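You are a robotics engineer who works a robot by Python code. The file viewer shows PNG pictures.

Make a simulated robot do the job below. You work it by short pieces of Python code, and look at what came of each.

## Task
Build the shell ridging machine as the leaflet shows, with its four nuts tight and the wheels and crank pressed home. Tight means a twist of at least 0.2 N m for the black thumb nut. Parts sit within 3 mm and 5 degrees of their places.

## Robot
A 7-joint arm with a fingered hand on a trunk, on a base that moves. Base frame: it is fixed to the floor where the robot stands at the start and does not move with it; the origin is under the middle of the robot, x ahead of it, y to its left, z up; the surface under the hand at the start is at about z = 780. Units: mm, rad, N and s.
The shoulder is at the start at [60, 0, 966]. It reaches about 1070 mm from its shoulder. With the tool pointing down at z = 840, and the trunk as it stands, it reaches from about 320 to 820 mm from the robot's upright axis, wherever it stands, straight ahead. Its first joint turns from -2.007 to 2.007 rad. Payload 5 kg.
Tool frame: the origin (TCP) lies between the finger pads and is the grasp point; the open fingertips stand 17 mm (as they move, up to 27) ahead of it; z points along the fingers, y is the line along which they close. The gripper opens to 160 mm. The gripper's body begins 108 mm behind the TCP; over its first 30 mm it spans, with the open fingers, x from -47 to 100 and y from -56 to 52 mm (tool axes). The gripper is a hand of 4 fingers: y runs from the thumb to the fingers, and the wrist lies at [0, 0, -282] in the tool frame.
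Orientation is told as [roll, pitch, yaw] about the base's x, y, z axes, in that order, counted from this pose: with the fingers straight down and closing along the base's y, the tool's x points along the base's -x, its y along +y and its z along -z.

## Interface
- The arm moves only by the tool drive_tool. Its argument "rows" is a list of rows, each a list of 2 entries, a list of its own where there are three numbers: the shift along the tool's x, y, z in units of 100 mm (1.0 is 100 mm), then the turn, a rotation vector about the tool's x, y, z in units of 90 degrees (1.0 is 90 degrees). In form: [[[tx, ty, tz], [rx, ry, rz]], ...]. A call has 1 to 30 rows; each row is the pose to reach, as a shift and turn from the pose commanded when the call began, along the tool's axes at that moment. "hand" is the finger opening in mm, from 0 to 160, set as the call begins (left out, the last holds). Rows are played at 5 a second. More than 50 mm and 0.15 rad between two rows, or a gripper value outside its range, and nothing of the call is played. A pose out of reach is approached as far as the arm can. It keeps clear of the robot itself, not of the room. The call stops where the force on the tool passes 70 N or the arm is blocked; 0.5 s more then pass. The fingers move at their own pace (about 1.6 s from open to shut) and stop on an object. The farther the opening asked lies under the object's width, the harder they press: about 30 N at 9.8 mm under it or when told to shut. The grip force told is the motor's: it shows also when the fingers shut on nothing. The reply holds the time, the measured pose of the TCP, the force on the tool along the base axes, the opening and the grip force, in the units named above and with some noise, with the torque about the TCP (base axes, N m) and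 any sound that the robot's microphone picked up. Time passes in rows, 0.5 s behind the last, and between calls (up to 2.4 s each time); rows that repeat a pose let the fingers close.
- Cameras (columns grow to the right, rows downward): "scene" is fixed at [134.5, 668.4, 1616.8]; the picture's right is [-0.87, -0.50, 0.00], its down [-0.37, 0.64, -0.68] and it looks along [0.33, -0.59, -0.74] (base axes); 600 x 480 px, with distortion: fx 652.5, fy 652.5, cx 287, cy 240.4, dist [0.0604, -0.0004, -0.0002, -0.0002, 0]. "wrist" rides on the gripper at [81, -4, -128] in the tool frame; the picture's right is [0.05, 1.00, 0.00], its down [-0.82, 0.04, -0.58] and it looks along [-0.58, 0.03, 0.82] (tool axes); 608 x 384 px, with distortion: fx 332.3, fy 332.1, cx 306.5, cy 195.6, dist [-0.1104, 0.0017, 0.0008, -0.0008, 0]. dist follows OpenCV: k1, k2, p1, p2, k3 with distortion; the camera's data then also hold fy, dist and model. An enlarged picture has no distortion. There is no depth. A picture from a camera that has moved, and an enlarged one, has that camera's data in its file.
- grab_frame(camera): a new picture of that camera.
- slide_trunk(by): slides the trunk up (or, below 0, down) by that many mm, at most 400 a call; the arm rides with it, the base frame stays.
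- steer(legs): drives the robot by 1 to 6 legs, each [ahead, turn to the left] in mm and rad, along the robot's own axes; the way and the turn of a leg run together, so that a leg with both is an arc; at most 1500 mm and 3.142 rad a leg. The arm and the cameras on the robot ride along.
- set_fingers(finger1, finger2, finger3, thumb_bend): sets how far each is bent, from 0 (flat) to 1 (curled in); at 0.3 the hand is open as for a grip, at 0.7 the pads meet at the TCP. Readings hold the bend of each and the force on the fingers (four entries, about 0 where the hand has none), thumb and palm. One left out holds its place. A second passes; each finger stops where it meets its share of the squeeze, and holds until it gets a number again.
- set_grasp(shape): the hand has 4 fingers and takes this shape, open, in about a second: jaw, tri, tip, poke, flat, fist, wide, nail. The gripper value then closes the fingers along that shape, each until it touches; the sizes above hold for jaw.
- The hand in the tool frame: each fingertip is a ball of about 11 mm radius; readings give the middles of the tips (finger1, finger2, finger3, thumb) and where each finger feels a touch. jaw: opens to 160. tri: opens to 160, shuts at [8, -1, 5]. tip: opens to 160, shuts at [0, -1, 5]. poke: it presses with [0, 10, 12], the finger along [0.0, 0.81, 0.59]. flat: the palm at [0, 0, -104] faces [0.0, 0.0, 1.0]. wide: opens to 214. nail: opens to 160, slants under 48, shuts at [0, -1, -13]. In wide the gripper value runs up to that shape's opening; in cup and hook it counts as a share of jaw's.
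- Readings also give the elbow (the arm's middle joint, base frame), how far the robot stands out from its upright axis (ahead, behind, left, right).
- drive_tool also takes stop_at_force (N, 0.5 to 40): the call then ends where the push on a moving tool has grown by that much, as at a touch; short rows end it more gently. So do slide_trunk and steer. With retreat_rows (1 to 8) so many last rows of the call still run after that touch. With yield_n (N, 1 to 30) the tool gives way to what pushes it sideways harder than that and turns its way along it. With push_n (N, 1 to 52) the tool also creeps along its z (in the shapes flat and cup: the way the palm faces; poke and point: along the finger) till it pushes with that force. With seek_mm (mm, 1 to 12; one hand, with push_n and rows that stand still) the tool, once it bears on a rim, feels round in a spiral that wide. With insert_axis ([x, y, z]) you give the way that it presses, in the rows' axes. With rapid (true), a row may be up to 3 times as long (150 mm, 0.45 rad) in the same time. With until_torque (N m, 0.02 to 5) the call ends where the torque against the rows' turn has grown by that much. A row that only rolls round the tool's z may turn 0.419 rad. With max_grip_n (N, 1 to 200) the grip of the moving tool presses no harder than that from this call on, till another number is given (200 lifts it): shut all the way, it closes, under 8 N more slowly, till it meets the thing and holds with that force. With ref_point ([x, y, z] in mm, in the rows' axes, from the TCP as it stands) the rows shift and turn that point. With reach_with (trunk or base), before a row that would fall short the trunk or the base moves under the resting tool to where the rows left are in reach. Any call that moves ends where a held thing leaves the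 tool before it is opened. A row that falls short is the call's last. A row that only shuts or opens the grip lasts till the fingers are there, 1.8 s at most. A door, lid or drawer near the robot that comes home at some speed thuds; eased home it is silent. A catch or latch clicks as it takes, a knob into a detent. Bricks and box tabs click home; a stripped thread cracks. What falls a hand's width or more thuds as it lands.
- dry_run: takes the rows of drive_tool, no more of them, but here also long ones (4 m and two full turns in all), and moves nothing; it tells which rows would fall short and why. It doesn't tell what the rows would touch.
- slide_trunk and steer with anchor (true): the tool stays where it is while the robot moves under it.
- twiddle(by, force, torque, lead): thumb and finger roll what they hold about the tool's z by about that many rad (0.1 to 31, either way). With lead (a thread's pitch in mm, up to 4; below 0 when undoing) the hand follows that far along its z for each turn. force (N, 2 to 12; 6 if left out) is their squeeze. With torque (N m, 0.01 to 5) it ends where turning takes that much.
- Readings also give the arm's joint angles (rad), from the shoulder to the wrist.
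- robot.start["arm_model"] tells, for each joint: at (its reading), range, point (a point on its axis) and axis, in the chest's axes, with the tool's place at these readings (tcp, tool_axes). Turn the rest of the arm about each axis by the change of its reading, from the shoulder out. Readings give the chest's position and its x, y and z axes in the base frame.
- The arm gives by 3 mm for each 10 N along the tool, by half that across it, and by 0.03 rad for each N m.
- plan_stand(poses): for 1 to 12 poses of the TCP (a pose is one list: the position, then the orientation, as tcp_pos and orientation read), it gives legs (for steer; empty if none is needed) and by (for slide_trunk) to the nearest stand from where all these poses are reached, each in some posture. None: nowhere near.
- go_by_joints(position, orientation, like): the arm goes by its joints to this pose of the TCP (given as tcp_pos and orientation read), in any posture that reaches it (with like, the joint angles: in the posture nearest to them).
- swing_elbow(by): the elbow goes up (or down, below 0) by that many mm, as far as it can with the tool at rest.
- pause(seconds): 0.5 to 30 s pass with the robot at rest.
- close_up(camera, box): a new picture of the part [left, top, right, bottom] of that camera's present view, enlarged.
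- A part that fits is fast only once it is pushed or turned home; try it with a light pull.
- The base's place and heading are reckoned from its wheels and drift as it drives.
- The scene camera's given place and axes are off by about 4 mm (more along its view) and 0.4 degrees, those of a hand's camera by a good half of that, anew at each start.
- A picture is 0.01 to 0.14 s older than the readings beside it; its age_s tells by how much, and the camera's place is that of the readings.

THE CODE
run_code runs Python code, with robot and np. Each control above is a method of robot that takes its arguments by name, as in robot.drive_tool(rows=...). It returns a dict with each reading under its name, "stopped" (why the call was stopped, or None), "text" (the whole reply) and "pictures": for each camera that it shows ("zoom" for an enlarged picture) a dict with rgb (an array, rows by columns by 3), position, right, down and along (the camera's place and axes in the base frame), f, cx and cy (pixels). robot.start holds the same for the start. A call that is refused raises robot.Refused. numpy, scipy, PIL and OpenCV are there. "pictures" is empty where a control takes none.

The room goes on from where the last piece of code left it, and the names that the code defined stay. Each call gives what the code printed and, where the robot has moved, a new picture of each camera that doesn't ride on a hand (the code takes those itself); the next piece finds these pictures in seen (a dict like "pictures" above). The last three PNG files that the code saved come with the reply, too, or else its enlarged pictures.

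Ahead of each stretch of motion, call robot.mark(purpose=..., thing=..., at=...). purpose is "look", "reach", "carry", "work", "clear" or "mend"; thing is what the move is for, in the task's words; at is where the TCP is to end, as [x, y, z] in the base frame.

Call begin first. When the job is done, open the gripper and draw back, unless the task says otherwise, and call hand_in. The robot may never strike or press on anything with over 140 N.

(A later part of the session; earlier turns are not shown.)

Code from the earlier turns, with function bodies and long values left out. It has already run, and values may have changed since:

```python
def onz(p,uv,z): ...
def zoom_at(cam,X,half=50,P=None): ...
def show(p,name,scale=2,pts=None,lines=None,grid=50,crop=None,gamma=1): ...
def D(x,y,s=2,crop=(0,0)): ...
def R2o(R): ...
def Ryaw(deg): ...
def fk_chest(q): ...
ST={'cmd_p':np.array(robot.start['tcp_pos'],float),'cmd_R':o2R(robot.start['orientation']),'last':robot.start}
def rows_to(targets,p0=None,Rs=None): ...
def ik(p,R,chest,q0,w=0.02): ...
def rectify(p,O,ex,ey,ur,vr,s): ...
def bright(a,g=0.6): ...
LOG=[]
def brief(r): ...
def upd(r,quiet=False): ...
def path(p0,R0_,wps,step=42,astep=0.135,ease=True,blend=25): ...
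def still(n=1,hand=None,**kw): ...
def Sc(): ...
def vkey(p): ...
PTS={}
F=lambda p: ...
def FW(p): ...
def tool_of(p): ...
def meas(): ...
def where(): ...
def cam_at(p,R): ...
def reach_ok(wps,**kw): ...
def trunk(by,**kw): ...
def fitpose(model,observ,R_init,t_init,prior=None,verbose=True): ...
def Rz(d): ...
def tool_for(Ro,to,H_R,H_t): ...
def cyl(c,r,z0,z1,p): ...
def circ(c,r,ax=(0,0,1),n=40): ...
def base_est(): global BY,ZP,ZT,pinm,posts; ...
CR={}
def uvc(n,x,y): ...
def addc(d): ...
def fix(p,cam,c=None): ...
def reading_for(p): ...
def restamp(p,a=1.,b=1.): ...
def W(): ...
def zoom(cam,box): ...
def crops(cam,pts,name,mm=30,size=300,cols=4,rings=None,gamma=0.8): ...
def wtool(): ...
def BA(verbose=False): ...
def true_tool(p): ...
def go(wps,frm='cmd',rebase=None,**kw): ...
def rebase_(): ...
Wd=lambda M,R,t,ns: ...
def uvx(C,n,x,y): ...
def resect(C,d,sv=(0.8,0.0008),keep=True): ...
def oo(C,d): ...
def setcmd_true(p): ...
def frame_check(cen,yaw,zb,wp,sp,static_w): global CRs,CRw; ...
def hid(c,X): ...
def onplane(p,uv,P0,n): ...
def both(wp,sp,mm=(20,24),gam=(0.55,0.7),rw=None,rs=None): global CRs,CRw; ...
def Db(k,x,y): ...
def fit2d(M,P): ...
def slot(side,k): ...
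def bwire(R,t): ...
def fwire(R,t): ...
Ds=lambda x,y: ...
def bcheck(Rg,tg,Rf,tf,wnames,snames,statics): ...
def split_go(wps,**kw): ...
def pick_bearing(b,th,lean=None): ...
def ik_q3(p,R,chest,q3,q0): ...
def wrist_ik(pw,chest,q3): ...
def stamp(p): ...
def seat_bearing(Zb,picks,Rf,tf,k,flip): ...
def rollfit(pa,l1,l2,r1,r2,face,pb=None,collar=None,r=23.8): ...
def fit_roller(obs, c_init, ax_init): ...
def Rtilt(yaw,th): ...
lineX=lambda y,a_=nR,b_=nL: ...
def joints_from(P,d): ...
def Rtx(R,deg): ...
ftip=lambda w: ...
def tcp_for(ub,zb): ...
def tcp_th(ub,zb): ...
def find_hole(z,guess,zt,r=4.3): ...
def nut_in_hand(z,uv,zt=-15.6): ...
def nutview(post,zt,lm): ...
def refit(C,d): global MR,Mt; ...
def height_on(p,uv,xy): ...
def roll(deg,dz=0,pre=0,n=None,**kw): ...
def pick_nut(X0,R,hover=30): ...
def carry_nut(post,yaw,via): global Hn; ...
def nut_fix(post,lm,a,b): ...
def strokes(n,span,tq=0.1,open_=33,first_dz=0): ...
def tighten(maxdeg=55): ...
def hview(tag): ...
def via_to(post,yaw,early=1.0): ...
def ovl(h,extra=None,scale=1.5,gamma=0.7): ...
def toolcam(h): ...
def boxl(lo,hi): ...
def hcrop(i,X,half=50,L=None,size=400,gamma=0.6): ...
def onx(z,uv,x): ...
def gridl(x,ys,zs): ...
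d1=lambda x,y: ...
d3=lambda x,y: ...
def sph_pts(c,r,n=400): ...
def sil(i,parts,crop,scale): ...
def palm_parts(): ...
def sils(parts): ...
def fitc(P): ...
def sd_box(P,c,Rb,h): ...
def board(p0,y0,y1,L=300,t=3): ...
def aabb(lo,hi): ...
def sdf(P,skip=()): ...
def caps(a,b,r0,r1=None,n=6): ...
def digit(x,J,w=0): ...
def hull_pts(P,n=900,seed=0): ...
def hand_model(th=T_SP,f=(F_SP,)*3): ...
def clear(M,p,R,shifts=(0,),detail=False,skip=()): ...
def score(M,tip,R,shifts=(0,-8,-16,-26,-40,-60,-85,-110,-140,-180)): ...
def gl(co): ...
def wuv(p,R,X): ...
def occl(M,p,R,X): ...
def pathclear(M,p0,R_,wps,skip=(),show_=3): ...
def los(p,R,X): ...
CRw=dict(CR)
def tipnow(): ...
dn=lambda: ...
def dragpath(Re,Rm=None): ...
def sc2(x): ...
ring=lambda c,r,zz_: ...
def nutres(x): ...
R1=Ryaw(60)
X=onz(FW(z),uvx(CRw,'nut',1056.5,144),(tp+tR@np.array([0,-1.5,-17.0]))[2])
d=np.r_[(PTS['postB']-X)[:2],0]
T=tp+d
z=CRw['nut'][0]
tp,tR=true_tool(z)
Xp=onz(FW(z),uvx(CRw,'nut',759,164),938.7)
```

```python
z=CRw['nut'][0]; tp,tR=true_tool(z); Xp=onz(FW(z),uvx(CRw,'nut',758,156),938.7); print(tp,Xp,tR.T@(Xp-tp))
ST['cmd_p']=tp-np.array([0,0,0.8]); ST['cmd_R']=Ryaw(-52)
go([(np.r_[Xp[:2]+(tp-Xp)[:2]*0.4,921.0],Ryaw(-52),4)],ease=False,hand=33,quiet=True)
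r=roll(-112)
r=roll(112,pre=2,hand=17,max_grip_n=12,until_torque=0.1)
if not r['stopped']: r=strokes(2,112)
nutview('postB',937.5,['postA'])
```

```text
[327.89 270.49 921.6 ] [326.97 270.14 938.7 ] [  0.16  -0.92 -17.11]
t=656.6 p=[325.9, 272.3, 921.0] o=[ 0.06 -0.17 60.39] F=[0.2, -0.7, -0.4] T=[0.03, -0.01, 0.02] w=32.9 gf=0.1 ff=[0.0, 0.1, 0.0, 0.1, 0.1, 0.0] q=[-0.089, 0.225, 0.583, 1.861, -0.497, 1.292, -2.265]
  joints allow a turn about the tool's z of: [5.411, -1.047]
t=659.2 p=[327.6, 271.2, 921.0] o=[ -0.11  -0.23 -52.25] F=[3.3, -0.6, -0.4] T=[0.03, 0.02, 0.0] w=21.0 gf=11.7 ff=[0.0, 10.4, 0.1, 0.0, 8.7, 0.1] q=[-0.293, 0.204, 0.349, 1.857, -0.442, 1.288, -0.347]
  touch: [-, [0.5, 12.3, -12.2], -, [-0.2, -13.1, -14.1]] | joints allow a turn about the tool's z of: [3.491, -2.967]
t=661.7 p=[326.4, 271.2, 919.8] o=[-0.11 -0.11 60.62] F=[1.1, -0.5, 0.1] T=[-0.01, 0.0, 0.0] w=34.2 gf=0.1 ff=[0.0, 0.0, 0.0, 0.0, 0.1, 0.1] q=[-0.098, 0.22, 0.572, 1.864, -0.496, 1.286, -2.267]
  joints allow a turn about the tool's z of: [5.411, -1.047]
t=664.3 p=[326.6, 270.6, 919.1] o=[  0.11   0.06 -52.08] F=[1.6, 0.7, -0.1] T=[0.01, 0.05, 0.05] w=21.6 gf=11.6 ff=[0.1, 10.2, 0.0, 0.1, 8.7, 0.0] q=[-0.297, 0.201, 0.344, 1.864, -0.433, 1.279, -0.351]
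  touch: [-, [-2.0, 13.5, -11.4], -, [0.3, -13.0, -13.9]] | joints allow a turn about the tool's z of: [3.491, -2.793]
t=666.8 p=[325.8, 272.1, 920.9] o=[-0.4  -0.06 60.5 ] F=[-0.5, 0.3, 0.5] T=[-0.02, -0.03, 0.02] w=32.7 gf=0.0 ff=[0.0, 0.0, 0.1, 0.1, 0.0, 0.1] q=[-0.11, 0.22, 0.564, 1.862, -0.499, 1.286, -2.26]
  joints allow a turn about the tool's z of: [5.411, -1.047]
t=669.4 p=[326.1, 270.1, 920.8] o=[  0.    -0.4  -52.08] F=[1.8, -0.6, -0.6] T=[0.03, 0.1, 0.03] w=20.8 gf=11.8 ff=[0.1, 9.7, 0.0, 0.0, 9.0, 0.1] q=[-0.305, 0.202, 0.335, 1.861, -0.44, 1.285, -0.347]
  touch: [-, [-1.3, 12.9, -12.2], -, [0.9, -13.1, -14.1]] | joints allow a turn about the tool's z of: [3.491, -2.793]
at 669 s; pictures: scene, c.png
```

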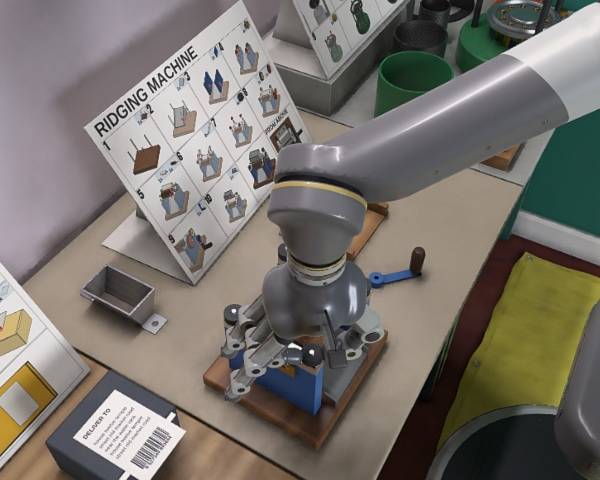

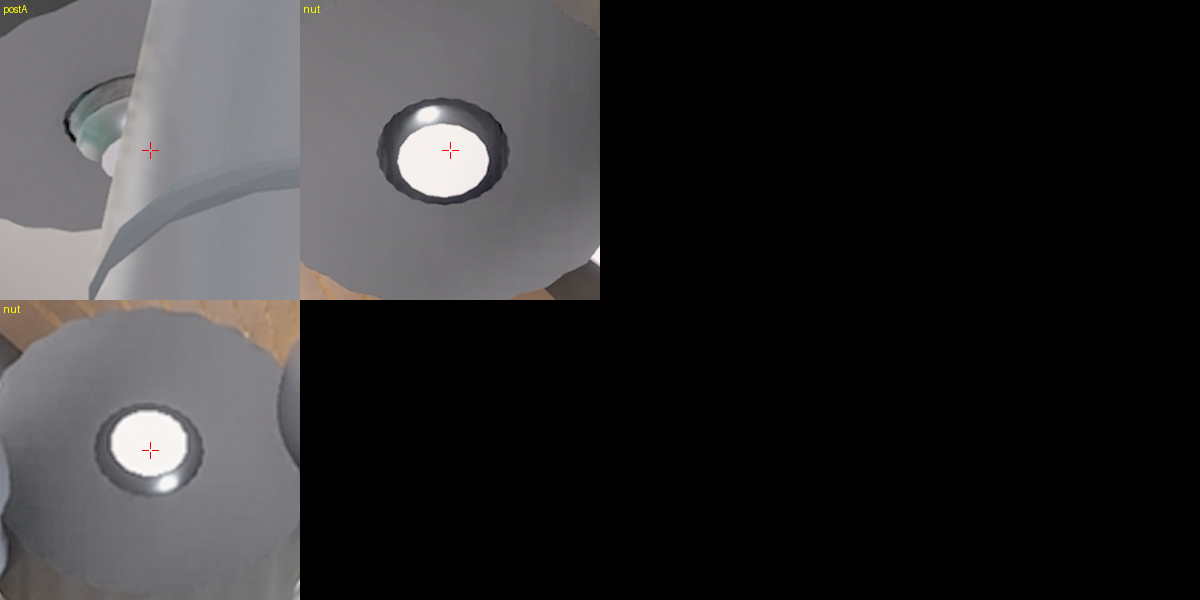

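```python
r=strokes(8,112)
print(r['stopped'])
where()
nutview('postB',935.3,['postA','postC'])
```

```text
t=671.9 p=[325.9, 271.4, 920.7] o=[ 0.11  0.   60.5 ] F=[-0.4, -0.2, 0.4] T=[0.02, -0.03, -0.04] w=33.1 gf=0.1 ff=[0.1, 0.0, 0.0, 0.0, 0.0, 0.0] q=[-0.11, 0.222, 0.555, 1.862, -0.489, 1.29, -2.271]
  joints allow a turn about the tool's z of: [5.411, -1.047]
t=674.4 p=[325.3, 271.3, 919.1] o=[ -0.11  -0.23 -52.08] F=[1.7, 2.0, -0.3] T=[-0.02, -0.02, 0.03] w=20.3 gf=10.3 ff=[0.0, 10.3, 0.0, 0.1, 7.8, 0.0] q=[-0.312, 0.204, 0.328, 1.859, -0.436, 1.286, -0.353]
  touch: [-, [0.1, 11.1, -11.8], -, [1.0, -13.0, -14.0]] | joints allow a turn about the tool's z of: [3.491, -2.793]
t=677.1 p=[325.7, 271.0, 919.5] o=[-0.29 -0.17 60.22] F=[0.1, -0.5, -0.4] T=[0.01, -0.03, -0.01] w=32.8 gf=0.1 ff=[0.0, 0.0, 0.0, 0.1, 0.0, 0.1] q=[-0.119, 0.216, 0.548, 1.868, -0.485, 1.281, -2.265]
  joints allow a turn about the tool's z of: [5.411, -1.047]
t=679.6 p=[326.5, 271.4, 920.4] o=[ -0.06  -0.17 -52.02] F=[1.7, 1.3, 0.1] T=[-0.03, 0.03, 0.01] w=19.9 gf=9.3 ff=[0.0, 9.2, 0.1, 0.0, 7.0, 0.0] q=[-0.316, 0.202, 0.323, 1.861, -0.433, 1.285, -0.354]
  touch: [-, [0.1, 11.9, -10.2], -, [0.3, -13.7, -14.3]] | joints allow a turn about the tool's z of: [3.491, -2.793]
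t=682.2 p=[326.1, 270.9, 920.8] o=[-0.17 -0.17 60.28] F=[1.0, 0.2, 0.3] T=[-0.03, -0.05, -0.03] w=33.9 gf=0.2 ff=[0.1, 0.0, 0.2, 0.0, 0.0, 0.1] q=[-0.122, 0.215, 0.543, 1.866, -0.485, 1.285, -2.269]
  joints allow a turn about the tool's z of: [5.411, -1.047]
t=684.7 p=[326.3, 272.9, 920.8] o=[  0.17  -0.17 -52.14] F=[1.6, 1.4, -0.2] T=[0.01, 0.04, 0.06] w=20.5 gf=11.1 ff=[0.0, 10.7, 0.0, 0.1, 8.2, 0.0] q=[-0.318, 0.199, 0.319, 1.862, -0.428, 1.281, -0.354]
  touch: [-, [0.2, 12.5, -11.9], -, [0.2, -13.6, -14.3]] | joints allow a turn about the tool's z of: [3.491, -2.793]
t=687.2 p=[324.9, 273.2, 921.1] o=[ 0.    0.   60.62] F=[-0.3, 0.2, -0.1] T=[0.02, -0.02, 0.0] w=33.4 gf=0.1 ff=[0.1, 0.1, 0.0, 0.0, 0.0, 0.0] q=[-0.127, 0.22, 0.539, 1.861, -0.485, 1.29, -2.274]
  joints allow a turn about the tool's z of: [5.411, -1.047]
t=689.8 p=[327.3, 271.4, 920.4] o=[  0.    -0.11 -52.31] F=[3.6, -1.2, -0.7] T=[0.02, 0.0, 0.02] w=20.5 gf=11.2 ff=[0.0, 10.2, 0.1, 0.0, 7.7, 0.0] q=[-0.323, 0.201, 0.314, 1.859, -0.431, 1.286, -0.353]
  touch: [-, [-0.2, 12.5, -12.5], -, [-1.2, -14.3, -14.1]] | joints allow a turn about the tool's z of: [3.491, -2.793]
t=692.3 p=[325.8, 271.6, 920.4] o=[-0.4  -0.23 60.62] F=[-0.4, -0.5, -0.1] T=[-0.03, 0.0, 0.01] w=32.9 gf=0.0 ff=[0.1, 0.1, 0.0, 0.0, 0.1, 0.1] q=[-0.131, 0.215, 0.534, 1.866, -0.483, 1.283, -2.274]
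  joints allow a turn about the tool's z of: [5.411, -1.047]
t=694.9 p=[326.0, 271.2, 920.1] o=[  0.06  -0.4  -52.25] F=[3.6, 3.0, -0.3] T=[0.02, 0.01, 0.02] w=20.7 gf=11.3 ff=[0.0, 11.6, 0.1, 0.0, 7.7, 0.0] q=[-0.328, 0.201, 0.312, 1.861, -0.436, 1.285, -0.347]
  touch: [-, [1.4, 12.3, -11.7], -, [-0.9, -13.1, -14.6]] | joints allow a turn about the tool's z of: [3.491, -2.967]
t=697.4 p=[325.6, 271.2, 920.1] o=[ 0.    0.   60.73] F=[-1.0, -0.3, 0.3] T=[-0.01, 0.0, 0.01] w=33.1 gf=0.1 ff=[0.0, 0.0, 0.1, 0.1, 0.0, 0.0] q=[-0.133, 0.22, 0.532, 1.859, -0.485, 1.292, -2.281]
  joints allow a turn about the tool's z of: [5.411, -1.047]
t=699.9 p=[326.7, 271.8, 920.0] o=[  0.23  -0.23 -52.2 ] F=[2.5, 0.1, 0.8] T=[0.04, 0.05, 0.01] w=21.3 gf=12.2 ff=[0.1, 10.2, 0.0, 0.0, 7.3, 0.1] q=[-0.328, 0.199, 0.309, 1.864, -0.428, 1.279, -0.353]
  touch: [-, [1.1, 11.9, -12.1], -, [-1.6, -12.4, -13.7]] | joints allow a turn about the tool's z of: [3.491, -2.967]
t=702.6 p=[325.7, 272.6, 920.6] o=[ 0.   -0.11 60.62] F=[0.5, 1.0, 0.5] T=[0.06, 0.03, 0.01] w=33.2 gf=0.1 ff=[0.1, 0.0, 0.0, 0.1, 0.0, 0.1] q=[-0.134, 0.218, 0.529, 1.861, -0.483, 1.29, -2.279]
  joints allow a turn about the tool's z of: [5.411, -1.047]
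t=705.5 p=[329.5, 269.6, 921.8] o=[  0.    -0.06 -51.8 ] F=[0.7, -2.4, 1.0] T=[0.04, 0.01, 0.11] w=20.8 gf=12.1 ff=[0.1, 8.0, 0.0, 0.0, 10.3, 0.0] q=[-0.325, 0.201, 0.305, 1.857, -0.428, 1.286, -0.37]
  STOPPED: stopped in row 7: the torque grew by the amount asked; the commanded pose is now the measured one
  touch: [-, [2.1, 12.0, -12.5], -, [2.1, -14.3, -12.3]] | joints allow a turn about the tool's z of: [3.491, -2.967] | stopped in row 7: the torque grew by the amount asked; the commanded pose is now the measured one
stopped in row 7: the torque grew by the amount asked; the commanded pose is now the measured one
at [328.97 269.71 921.62] [  0.05  -0.09 -51.7 ]
at 706 s; pictures: scene, c.png
```

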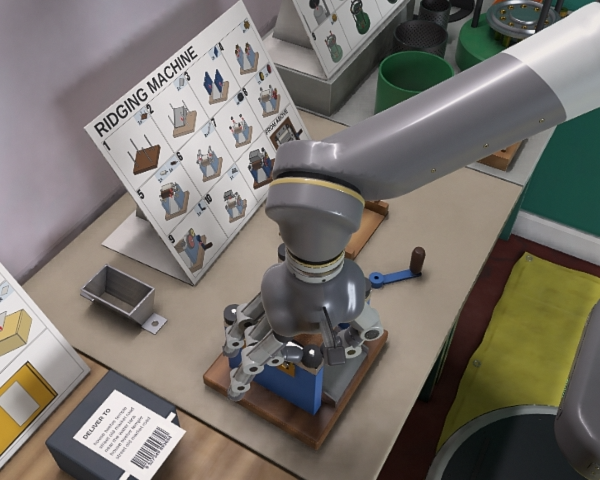

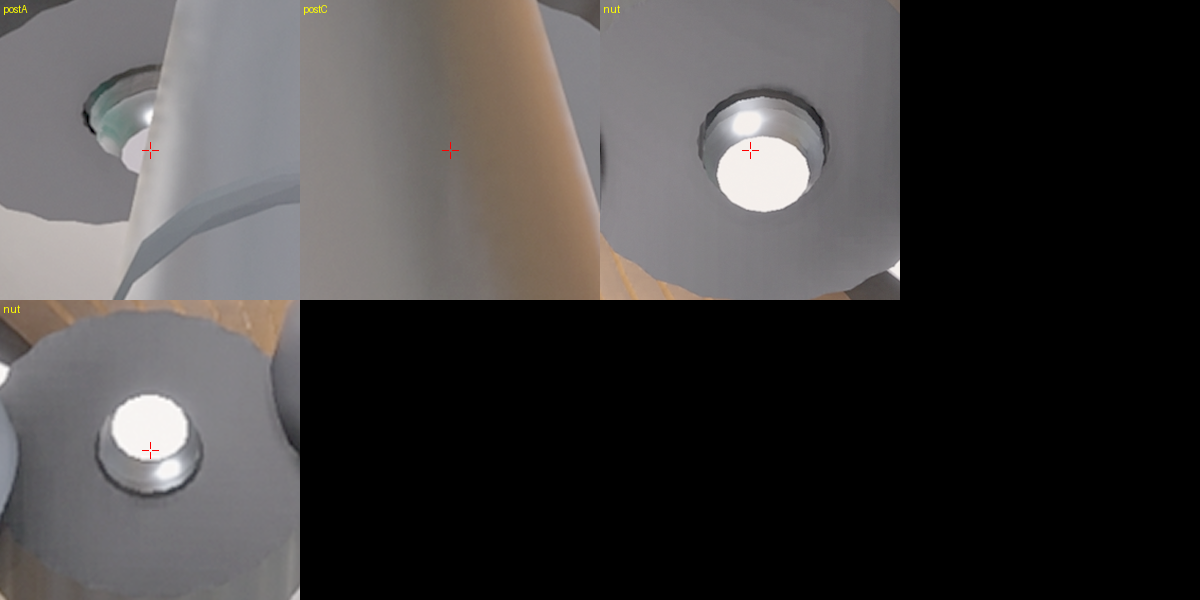

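```python
z=CRw['nut'][0]; tp,tR=true_tool(z); Xp=onz(FW(z),uvx(CRw,'nut',763,174),938.7); print(tp,Xp,tR.T@(Xp-tp))
ST['cmd_p'],ST['cmd_R']=tp.copy(),tR.copy()
r=roll(-57,pre=1,hand=33)
R1=ST['cmd_R']
tgt=np.r_[Xp[:2],918.8]+R1@np.array([0,0.4,0])
r=go([(tgt,R1,4)],ease=False)
r=tighten()
where()
```

```text
[328.97 269.71 921.62] [326.63 271.08 938.7 ] [  2.5   -0.97 -17.09]
t=707.6 p=[327.7, 270.6, 922.0] o=[ 0.17 -0.29  5.56] F=[-1.1, -0.4, -0.1] T=[-0.02, 0.0, 0.04] w=32.3 gf=0.1 ff=[0.0, 0.1, 0.0, 0.0, 0.1, 0.0] q=[-0.229, 0.208, 0.415, 1.859, -0.45, 1.283, -1.347]
  joints allow a turn about the tool's z of: [4.363, -1.745]
t=708.4 p=[325.8, 272.8, 918.5] o=[ 0.11 -0.17  5.33] F=[0.2, 0.7, 0.4] T=[-0.01, 0.03, 0.0] w=32.3 gf=0.0 ff=[0.0, 0.1, 0.0, 0.0, 0.0, 0.1] q=[-0.234, 0.208, 0.417, 1.866, -0.449, 1.276, -1.33]
  joints allow a turn about the tool's z of: [4.363, -1.745]
t=709.9 p=[327.7, 272.4, 918.9] o=[ 0.34 -0.23  5.1 ] F=[0.3, -2.0, -0.8] T=[0.04, -0.01, 0.05] w=19.2 gf=29.6 ff=[0.0, 24.3, 0.0, 0.1, 26.4, 0.1] q=[-0.232, 0.208, 0.417, 1.868, -0.445, 1.271, -1.332]
  mean force: [0.06, -1.31, 0.19] | touch: [-, [-0.1, 11.9, -13.2], -, [-0.1, -14.0, -14.2]] | joints allow a turn about the tool's z of: [4.363, -1.745]
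t=711.1 p=[327.9, 272.4, 919.1] o=[ 0.23 -0.23 -4.76] F=[0.1, -1.6, -0.2] T=[0.03, 0.01, 0.25] w=19.2 gf=30.6 ff=[0.0, 25.8, 0.0, 0.0, 27.1, 0.1] q=[-0.25, 0.206, 0.396, 1.868, -0.443, 1.272, -1.161]
  STOPPED: stopped in row 4: the torque grew by the amount asked; the commanded pose is now the measured one
  touch: [-, [-1.6, 11.6, -13.4], -, [1.6, -13.9, -13.8]] | joints allow a turn about the tool's z of: [4.189, -1.92] | stopped in row 4: the torque grew by the amount asked; the commanded pose is now the measured one
stopped in row 4: the torque grew by the amount asked; the commanded pose is now the measured one
t=711.7 p=[327.9, 272.4, 919.1] o=[ 0.23 -0.34 -4.81] F=[-0.3, -0.9, 0.5] T=[0.03, 0.0, 0.28] w=19.2 gf=29.6 ff=[0.0, 25.7, 0.0, 0.0, 27.0, 0.0] q=[-0.251, 0.206, 0.396, 1.868, -0.443, 1.272, -1.161]
  mean force: [-0.56, -1.19, 0.18] | touch: [-, [-0.7, 11.7, -12.9], -, [0.9, -14.1, -14.4]]
at [327.71 272.17 919.26] [ 0.24 -0.28 -4.76]
at 712 s; pictures: scene
```

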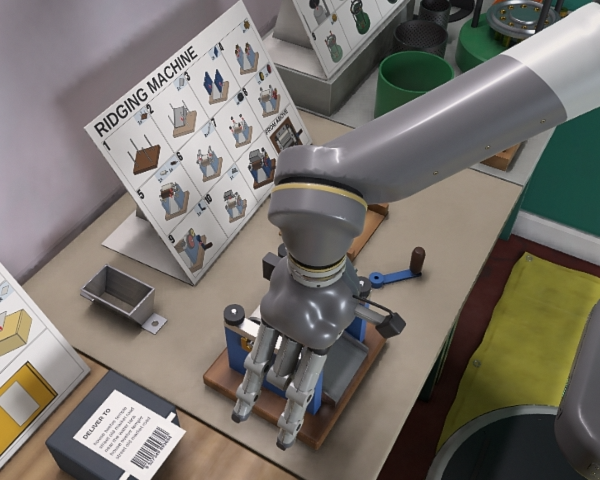

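```python
r=roll(5,n=2)
r=upd(robot.pause(seconds=0.5))
print([l['ft_torque'] for l in LOG[-2:]])
for n in ('W55','W61','W62','W64','W68','W72','W74'):
    p_,R_=tool_of(globals()[n]); print(n,np.round(p_),np.round(np.degrees(R2o(R_))))
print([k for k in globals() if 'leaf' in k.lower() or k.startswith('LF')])
import os; print(os.listdir('.'))
```

```text
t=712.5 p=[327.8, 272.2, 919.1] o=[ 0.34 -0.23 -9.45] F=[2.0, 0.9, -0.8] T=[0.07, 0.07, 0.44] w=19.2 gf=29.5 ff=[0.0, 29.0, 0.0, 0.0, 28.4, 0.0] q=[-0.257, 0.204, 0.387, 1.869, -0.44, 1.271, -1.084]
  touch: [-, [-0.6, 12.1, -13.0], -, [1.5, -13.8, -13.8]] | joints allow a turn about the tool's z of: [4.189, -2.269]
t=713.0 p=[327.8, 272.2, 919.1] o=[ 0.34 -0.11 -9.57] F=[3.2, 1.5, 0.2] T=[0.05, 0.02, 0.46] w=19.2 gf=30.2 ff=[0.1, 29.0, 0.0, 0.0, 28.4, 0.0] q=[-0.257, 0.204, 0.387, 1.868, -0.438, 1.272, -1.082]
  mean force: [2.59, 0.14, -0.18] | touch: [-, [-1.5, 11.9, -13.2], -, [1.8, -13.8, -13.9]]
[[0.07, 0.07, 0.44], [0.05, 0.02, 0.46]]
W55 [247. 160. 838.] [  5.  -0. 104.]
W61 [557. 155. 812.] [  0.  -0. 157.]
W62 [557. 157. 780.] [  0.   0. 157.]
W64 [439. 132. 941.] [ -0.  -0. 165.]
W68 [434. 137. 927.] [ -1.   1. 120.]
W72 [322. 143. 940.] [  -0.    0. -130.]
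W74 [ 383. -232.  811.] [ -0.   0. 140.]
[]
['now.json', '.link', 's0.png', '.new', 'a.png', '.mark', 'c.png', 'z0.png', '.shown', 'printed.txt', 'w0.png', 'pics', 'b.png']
at 713 s; pictures: scene
```

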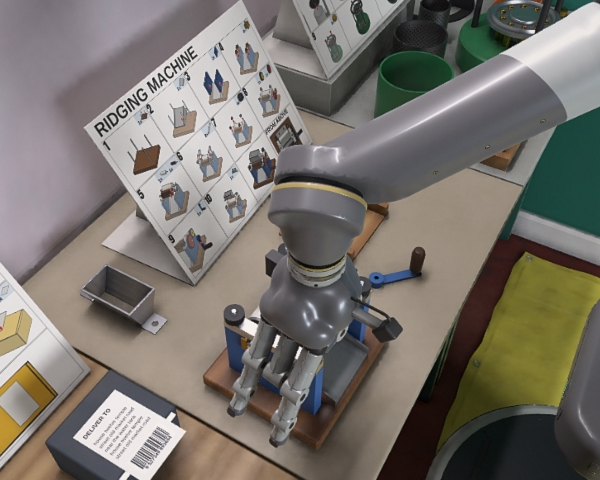

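```python
rebase_(); p0=ST['cmd_p'].copy()
robot.mark(purpose='clear',thing='nut',at=list(map(float,p0+[0,0,66])))
r=still(2,hand=38); rebase_(); p0=ST['cmd_p'].copy()
r=go([(p0+[0,0,66],Ryaw(-9),22)],ease=False)
r=upd(robot.set_grasp(shape='jaw'))
RW=Ryaw(-3); XR=PTS['red'].copy()
robot.mark(purpose='reach',thing='red wheel',at=[float(XR[0]),float(XR[1]),800.])
hov=np.r_[XR[:2],832.]-RW@np.array([0,-1,0])
r=split_go([(np.array([400,40,985.]),Ryaw(-6)),(hov+[-12,15,75],RW),(hov,RW,25)],hand=82,hold=3); print(r['fingertips'],r['bend'])
w=W(); show(FW(w),'a.png',2,gamma=0.6,pts=[XR,PTS['L_BR']])
z=zoom_at('scene',XR+[0,0,30],60,F(Sc())); show(F(z),'b.png',2,gamma=0.6,grid=0)
```

```text
t=714.7 p=[325.8, 270.7, 920.0] o=[  0.23  -0.17 -10.31] F=[0.6, -0.2, 0.4] T=[0.01, 0.01, 0.01] w=38.0 gf=0.1 ff=[0.0, 0.1, 0.0, 0.0, 0.0, 0.0] q=[-0.258, 0.202, 0.386, 1.869, -0.44, 1.272, -1.068]
  mean force: [0.57, 0.13, -0.2] | joints allow a turn about the tool's z of: [4.189, -2.269]
t=715.8 p=[326.0, 273.9, 986.8] o=[ 0.34 -0.11 -9.  ] F=[-0.7, -0.2, 0.1] T=[0.01, 0.04, 0.05] w=37.9 gf=0.2 ff=[0.1, 0.0, 0.0, 0.0, 0.1, 0.0] q=[-0.251, 0.15, 0.391, 1.752, -0.485, 1.478, -1.187]
  joints allow a turn about the tool's z of: [4.189, -1.92]
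t=716.7 p=[325.6, 273.4, 986.1] o=[ 0.23 -0.11 -9.  ] F=[0.4, 1.3, 0.3] T=[0.01, 0.01, -0.02] w=159.1 gf=0.2 ff=[0.0, 0.0, 0.1, 0.0, 0.0, 0.0] q=[-0.251, 0.15, 0.391, 1.752, -0.487, 1.48, -1.185]
t=721.0 p=[505.1, -264.4, 831.3] o=[-0.34  0.   -3.15] F=[0.5, -0.1, 0.3] T=[-0.02, -0.04, 0.0] w=81.8 gf=0.1 ff=[0.0, 0.1, 0.0, 0.0, 0.1, 0.0] q=[0.438, 0.651, 0.014, 1.401, -0.374, 1.281, -2.29]
  mean force: [0.03, 0.27, -0.09] | joints allow a turn about the tool's z of: [6.283, -0.873]
[[30.0, 51.8, 6.4], [1.0, 51.4, 6.5], [-30.0, 51.4, 5.9], [-0.8, -53.8, 4.0]] [0.5, 0.5, 0.5, 0.49]
at 721 s; pictures: scene, a.png, b.png
```

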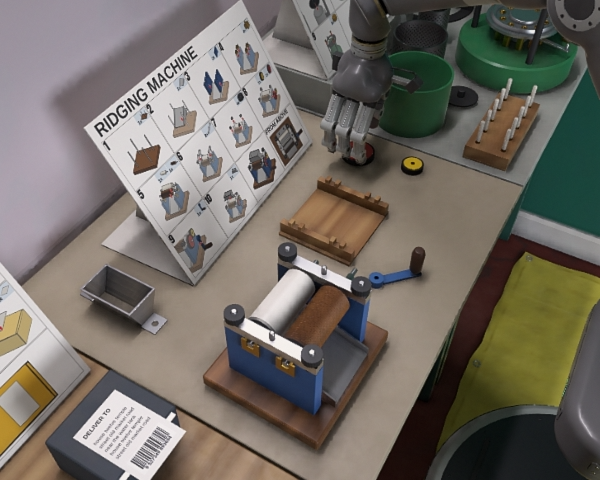

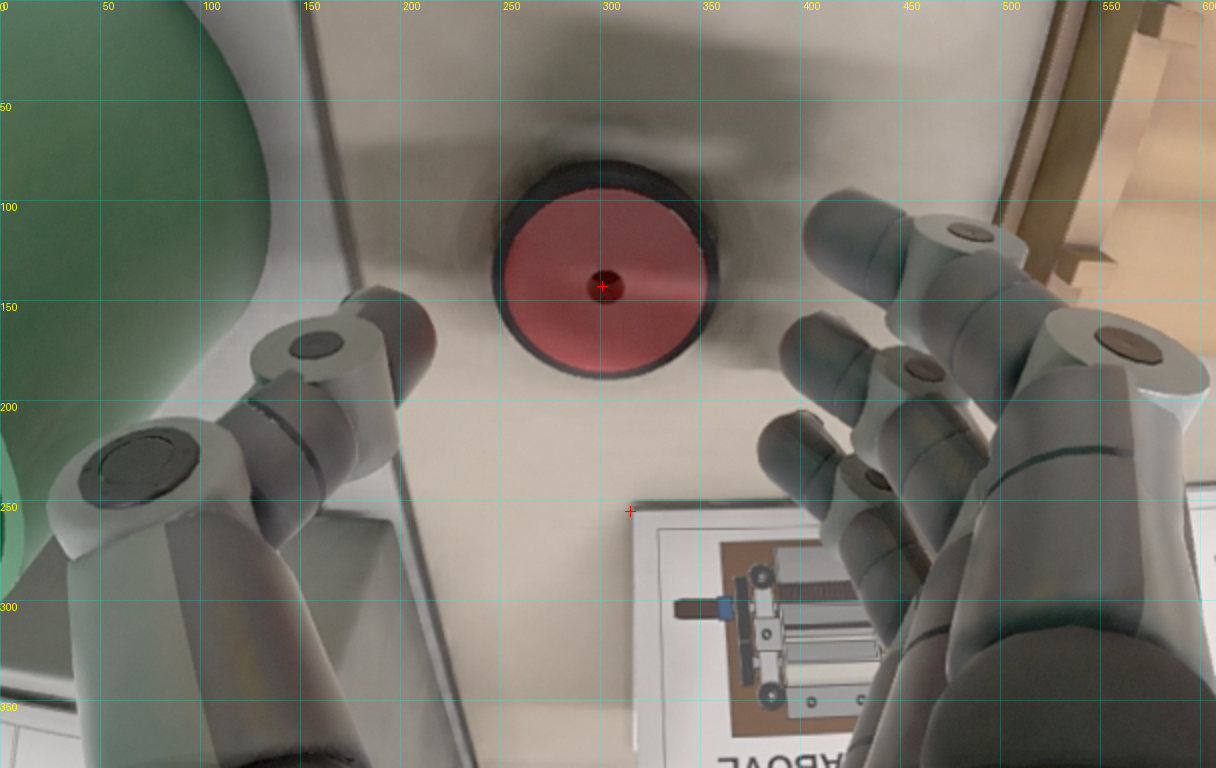

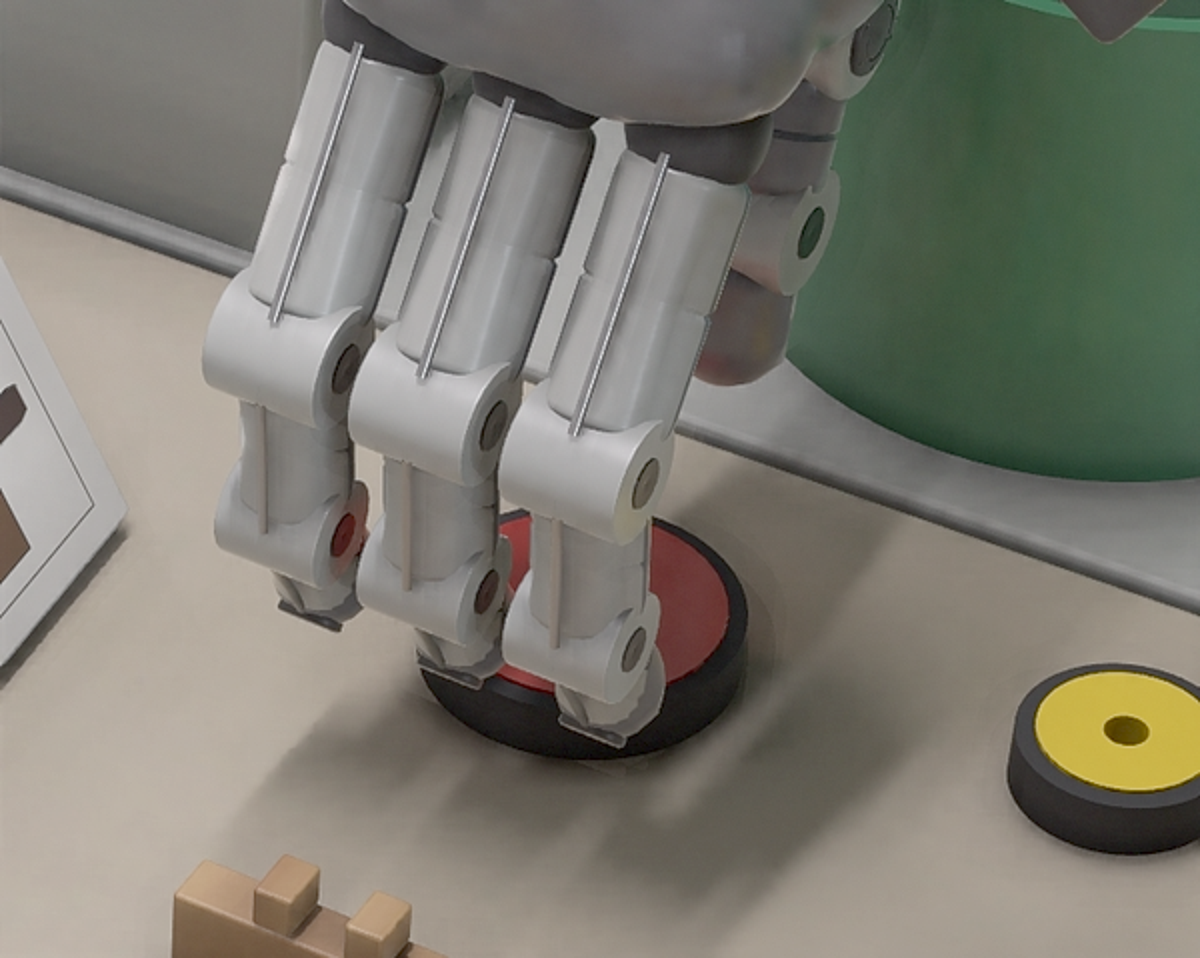

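```python
z=zoom_at('wrist',XR,70,FW(w)); tp,tR=true_tool(z)
Xw=onz(FW(w),D(605.5,287),794.4); print(Xw,tp)
ST['cmd_p'],ST['cmd_R']=tp.copy(),tR.copy()
tgt=np.r_[Xw[:2],802.5]-RW@np.array([0,-1,0])
r=go([(tgt+[0,0,8],RW,11),(tgt,RW,5)],ease=False,hand=76)
r=still(4,push_n=2); print(r['fingertips'])
if sum(r['finger forces'][:5])<1.0: r=still(3,push_n=2); print(r['fingertips'])
```

```text
[ 505.18 -266.42  794.4 ] [ 505.3  -264.48  831.5 ]
t=722.1 p=[504.1, -265.7, 801.7] o=[ 0.29 -0.06 -2.58] F=[0.1, -0.1, -0.2] T=[-0.04, 0.0, 0.0] w=74.4 gf=0.2 ff=[0.0, 0.1, 0.0, 0.1, 0.1, 0.0] q=[0.454, 0.684, 0.026, 1.426, -0.346, 1.213, -2.286]
  joints allow a turn about the tool's z of: [6.283, -0.873]
t=723.1 p=[504.6, -266.6, 799.0] o=[ 0.29 -0.06 -2.58] F=[0.8, 0.3, -0.1] T=[0.01, -0.01, 0.0] w=74.6 gf=0.0 ff=[0.0, 0.0, 0.0, 0.0, 0.0, 0.0] q=[0.454, 0.688, 0.026, 1.426, -0.344, 1.208, -2.283]
  mean force: [-0.13, 0.05, -0.23] | joints allow a turn about the tool's z of: [6.283, -0.873]
[[29.7, 48.6, 7.5], [-0.3, 48.3, 5.5], [-30.1, 47.3, 5.6], [0.4, -49.6, 3.9]]
t=724.0 p=[505.1, -266.6, 798.4] o=[ 0.29 -0.06 -2.58] F=[0.2, 0.0, 2.2] T=[0.04, 0.05, -0.01] w=74.6 gf=0.1 ff=[1.7, 0.0, 0.0, 0.0, 0.0, 0.0] q=[0.454, 0.691, 0.026, 1.426, -0.344, 1.206, -2.283]
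  mean force: [0.05, -0.19, 0.92] | touch: [[31.1, 49.1, 18.7], -, -, -] | joints allow a turn about the tool's z of: [6.283, -0.873]
[[30.3, 47.7, 6.3], [-0.3, 48.3, 5.5], [-30.1, 47.3, 5.6], [0.4, -49.6, 3.9]]
at 724 s; pictures: scene, 1957_zoom.png
```

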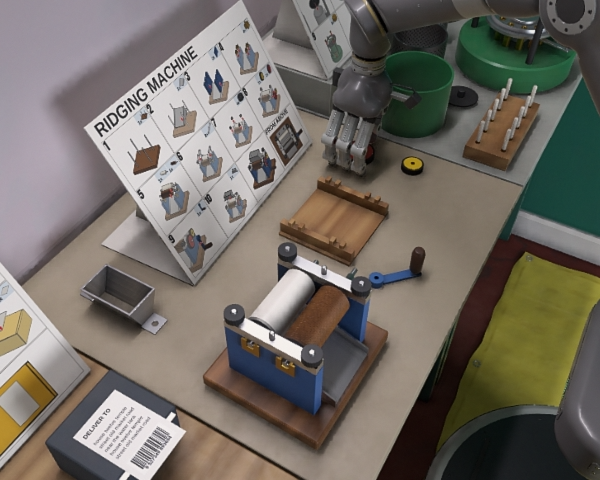

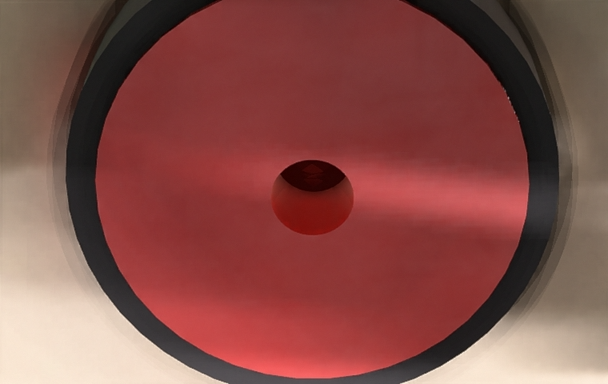

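```python
r=still(5,hand=0,max_grip_n=10,push_n=2.5); print(r['fingertips'],r['bend']); rebase_()
z=zoom('wrist',[190,80,420,260]); show(z,'a.png',2,gamma=0.6,grid=0)
z2=zoom_at('scene',XR+[0,0,10],50,F(Sc())); show(F(z2),'b.png',1.6,gamma=0.6,grid=0)
```

```text
t=725.5 p=[505.1, -266.8, 798.7] o=[ 0.34 -0.06 -2.75] F=[-0.4, -0.3, 1.6] T=[-0.05, 0.02, 0.01] w=54.3 gf=0.0 ff=[0.0, 0.4, 0.2, 0.0, 1.4, 0.0] q=[0.454, 0.691, 0.026, 1.426, -0.346, 1.206, -2.281]
  mean force: [-0.03, 0.2, 3.04] | touch: [-, [0.8, 30.9, 6.8], -, [-0.6, -41.9, 13.1]] | joints allow a turn about the tool's z of: [6.283, -0.873]
[[29.8, 32.8, 6.7], [0.0, 40.9, 5.1], [-29.8, 29.9, 5.6], [-0.1, -44.1, 3.3]] [0.59, 0.55, 0.6, 0.55]
at 726 s; pictures: scene, a.png, b.png
```

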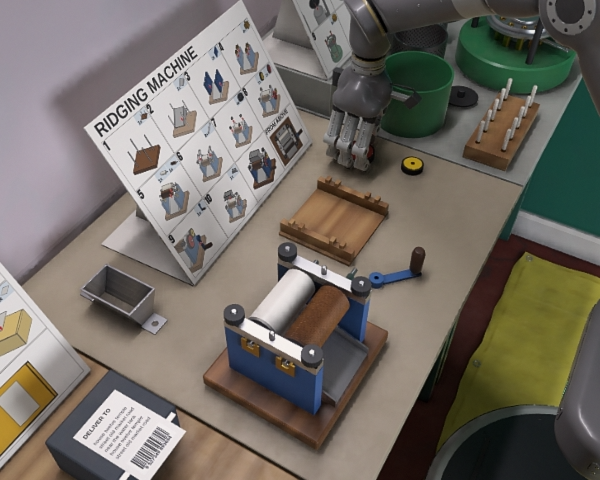

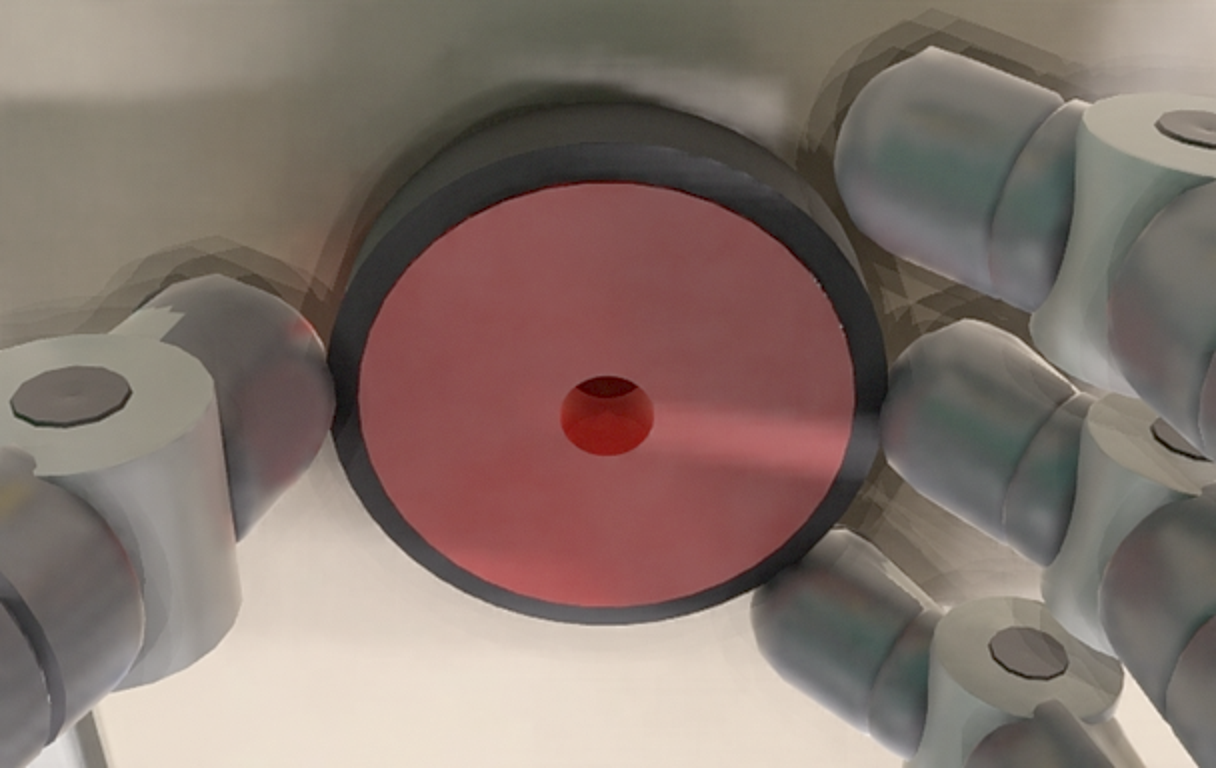

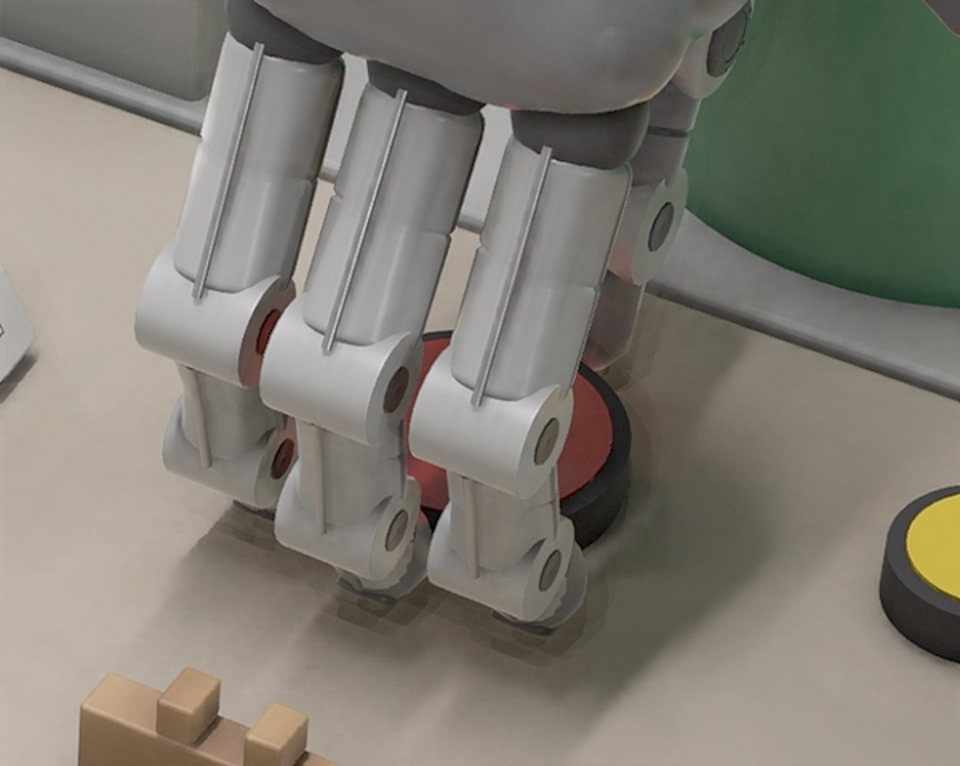

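```python
r=still(4,hand=0,max_grip_n=10); print(r['fingertips'],r['bend'])
z=zoom('wrist',[190,80,420,260]); show(z,'a.png',1.6,gamma=0.6,grid=0)
```

```text
t=726.7 p=[505.1, -266.9, 798.5] o=[ 0.34 -0.06 -2.75] F=[-0.7, -0.2, -0.1] T=[-0.03, 0.02, -0.02] w=50.4 gf=10.1 ff=[2.7, 2.8, 2.6, 0.1, 9.5, 0.0] q=[0.454, 0.689, 0.026, 1.428, -0.344, 1.204, -2.281]
  mean force: [-0.17, -0.02, 0.53] | touch: [[23.9, 18.6, 5.6], [1.4, 31.1, 5.7], [-23.4, 21.2, 6.1], [-1.3, -33.1, 5.9]] | joints allow a turn about the tool's z of: [6.283, -0.873]
[[29.9, 24.9, 5.4], [-0.3, 40.3, 5.5], [-29.6, 26.8, 5.5], [-0.3, -43.0, 4.5]] [0.63, 0.55, 0.62, 0.55]
at 727 s; pictures: scene, a.png
```

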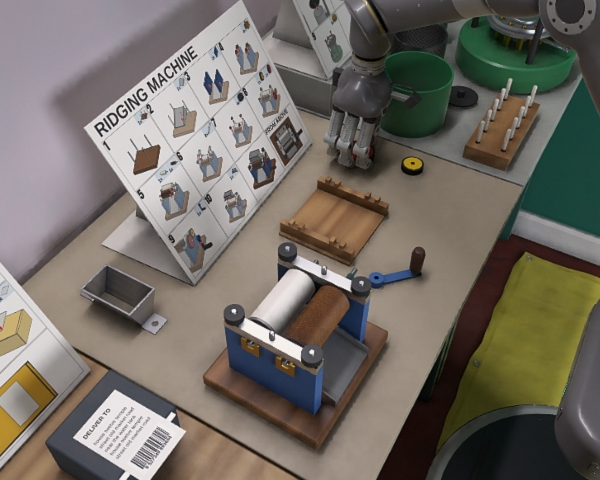

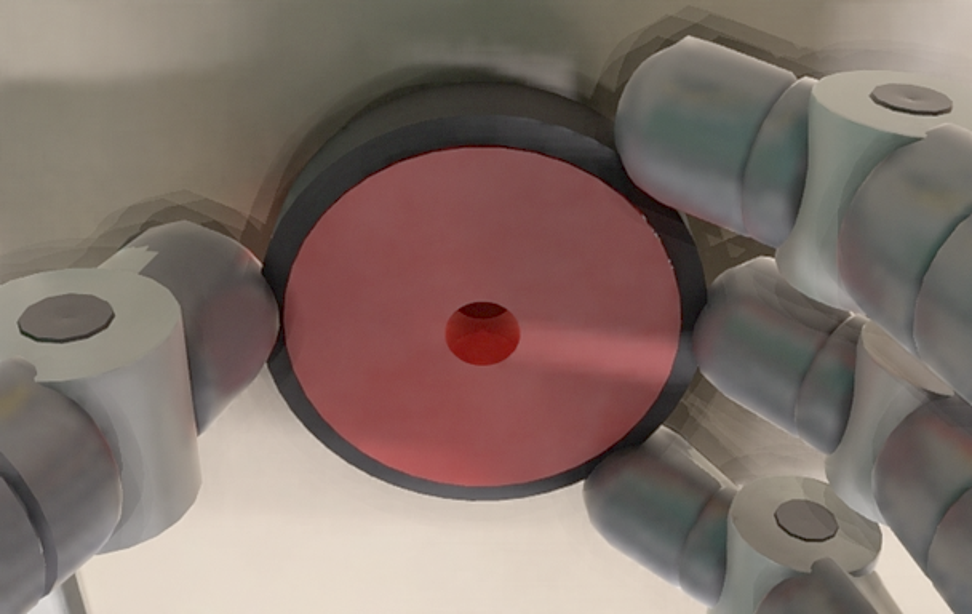

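```python
ax_=np.r_[(PTS['postB']-PTS['postC']+PTS['postA']-PTS['postD'])[:2],0]; ax_/=np.linalg.norm(ax_); ex_=np.array([ax_[1],-ax_[0],0])
cR_=(PTS['postC']+PTS['postD'])/2; print(ax_,cR_)
Bs=cR_-27*ex_; Bs[2]=899; Ws=cR_+27*ex_; Ws[2]=899
crops('scene',{'postA':PTS['postA'],'postB':PTS['postB'],'postC':PTS['postC'],'postD':PTS['postD'],'btip':Bs-47*ax_,'wtip':Ws-30*ax_,'bleft':Bs+140*ax_,'wleft':Ws+140*ax_},'a.png',mm=30,gamma=0.6); CRs=dict(CR)
z=zoom_at('scene',cR_-[0,10,30],60,F(Sc())); show(F(z),'b.png',2,gamma=0.6,grid=0,lines=[np.array([Bs,Bs-47*ax_]),np.array([Ws,Ws-30*ax_])])
```

```text
[0.05 1.   0.  ] [377.76 139.66 938.67]
at 727 s; pictures: a.png, b.png
```

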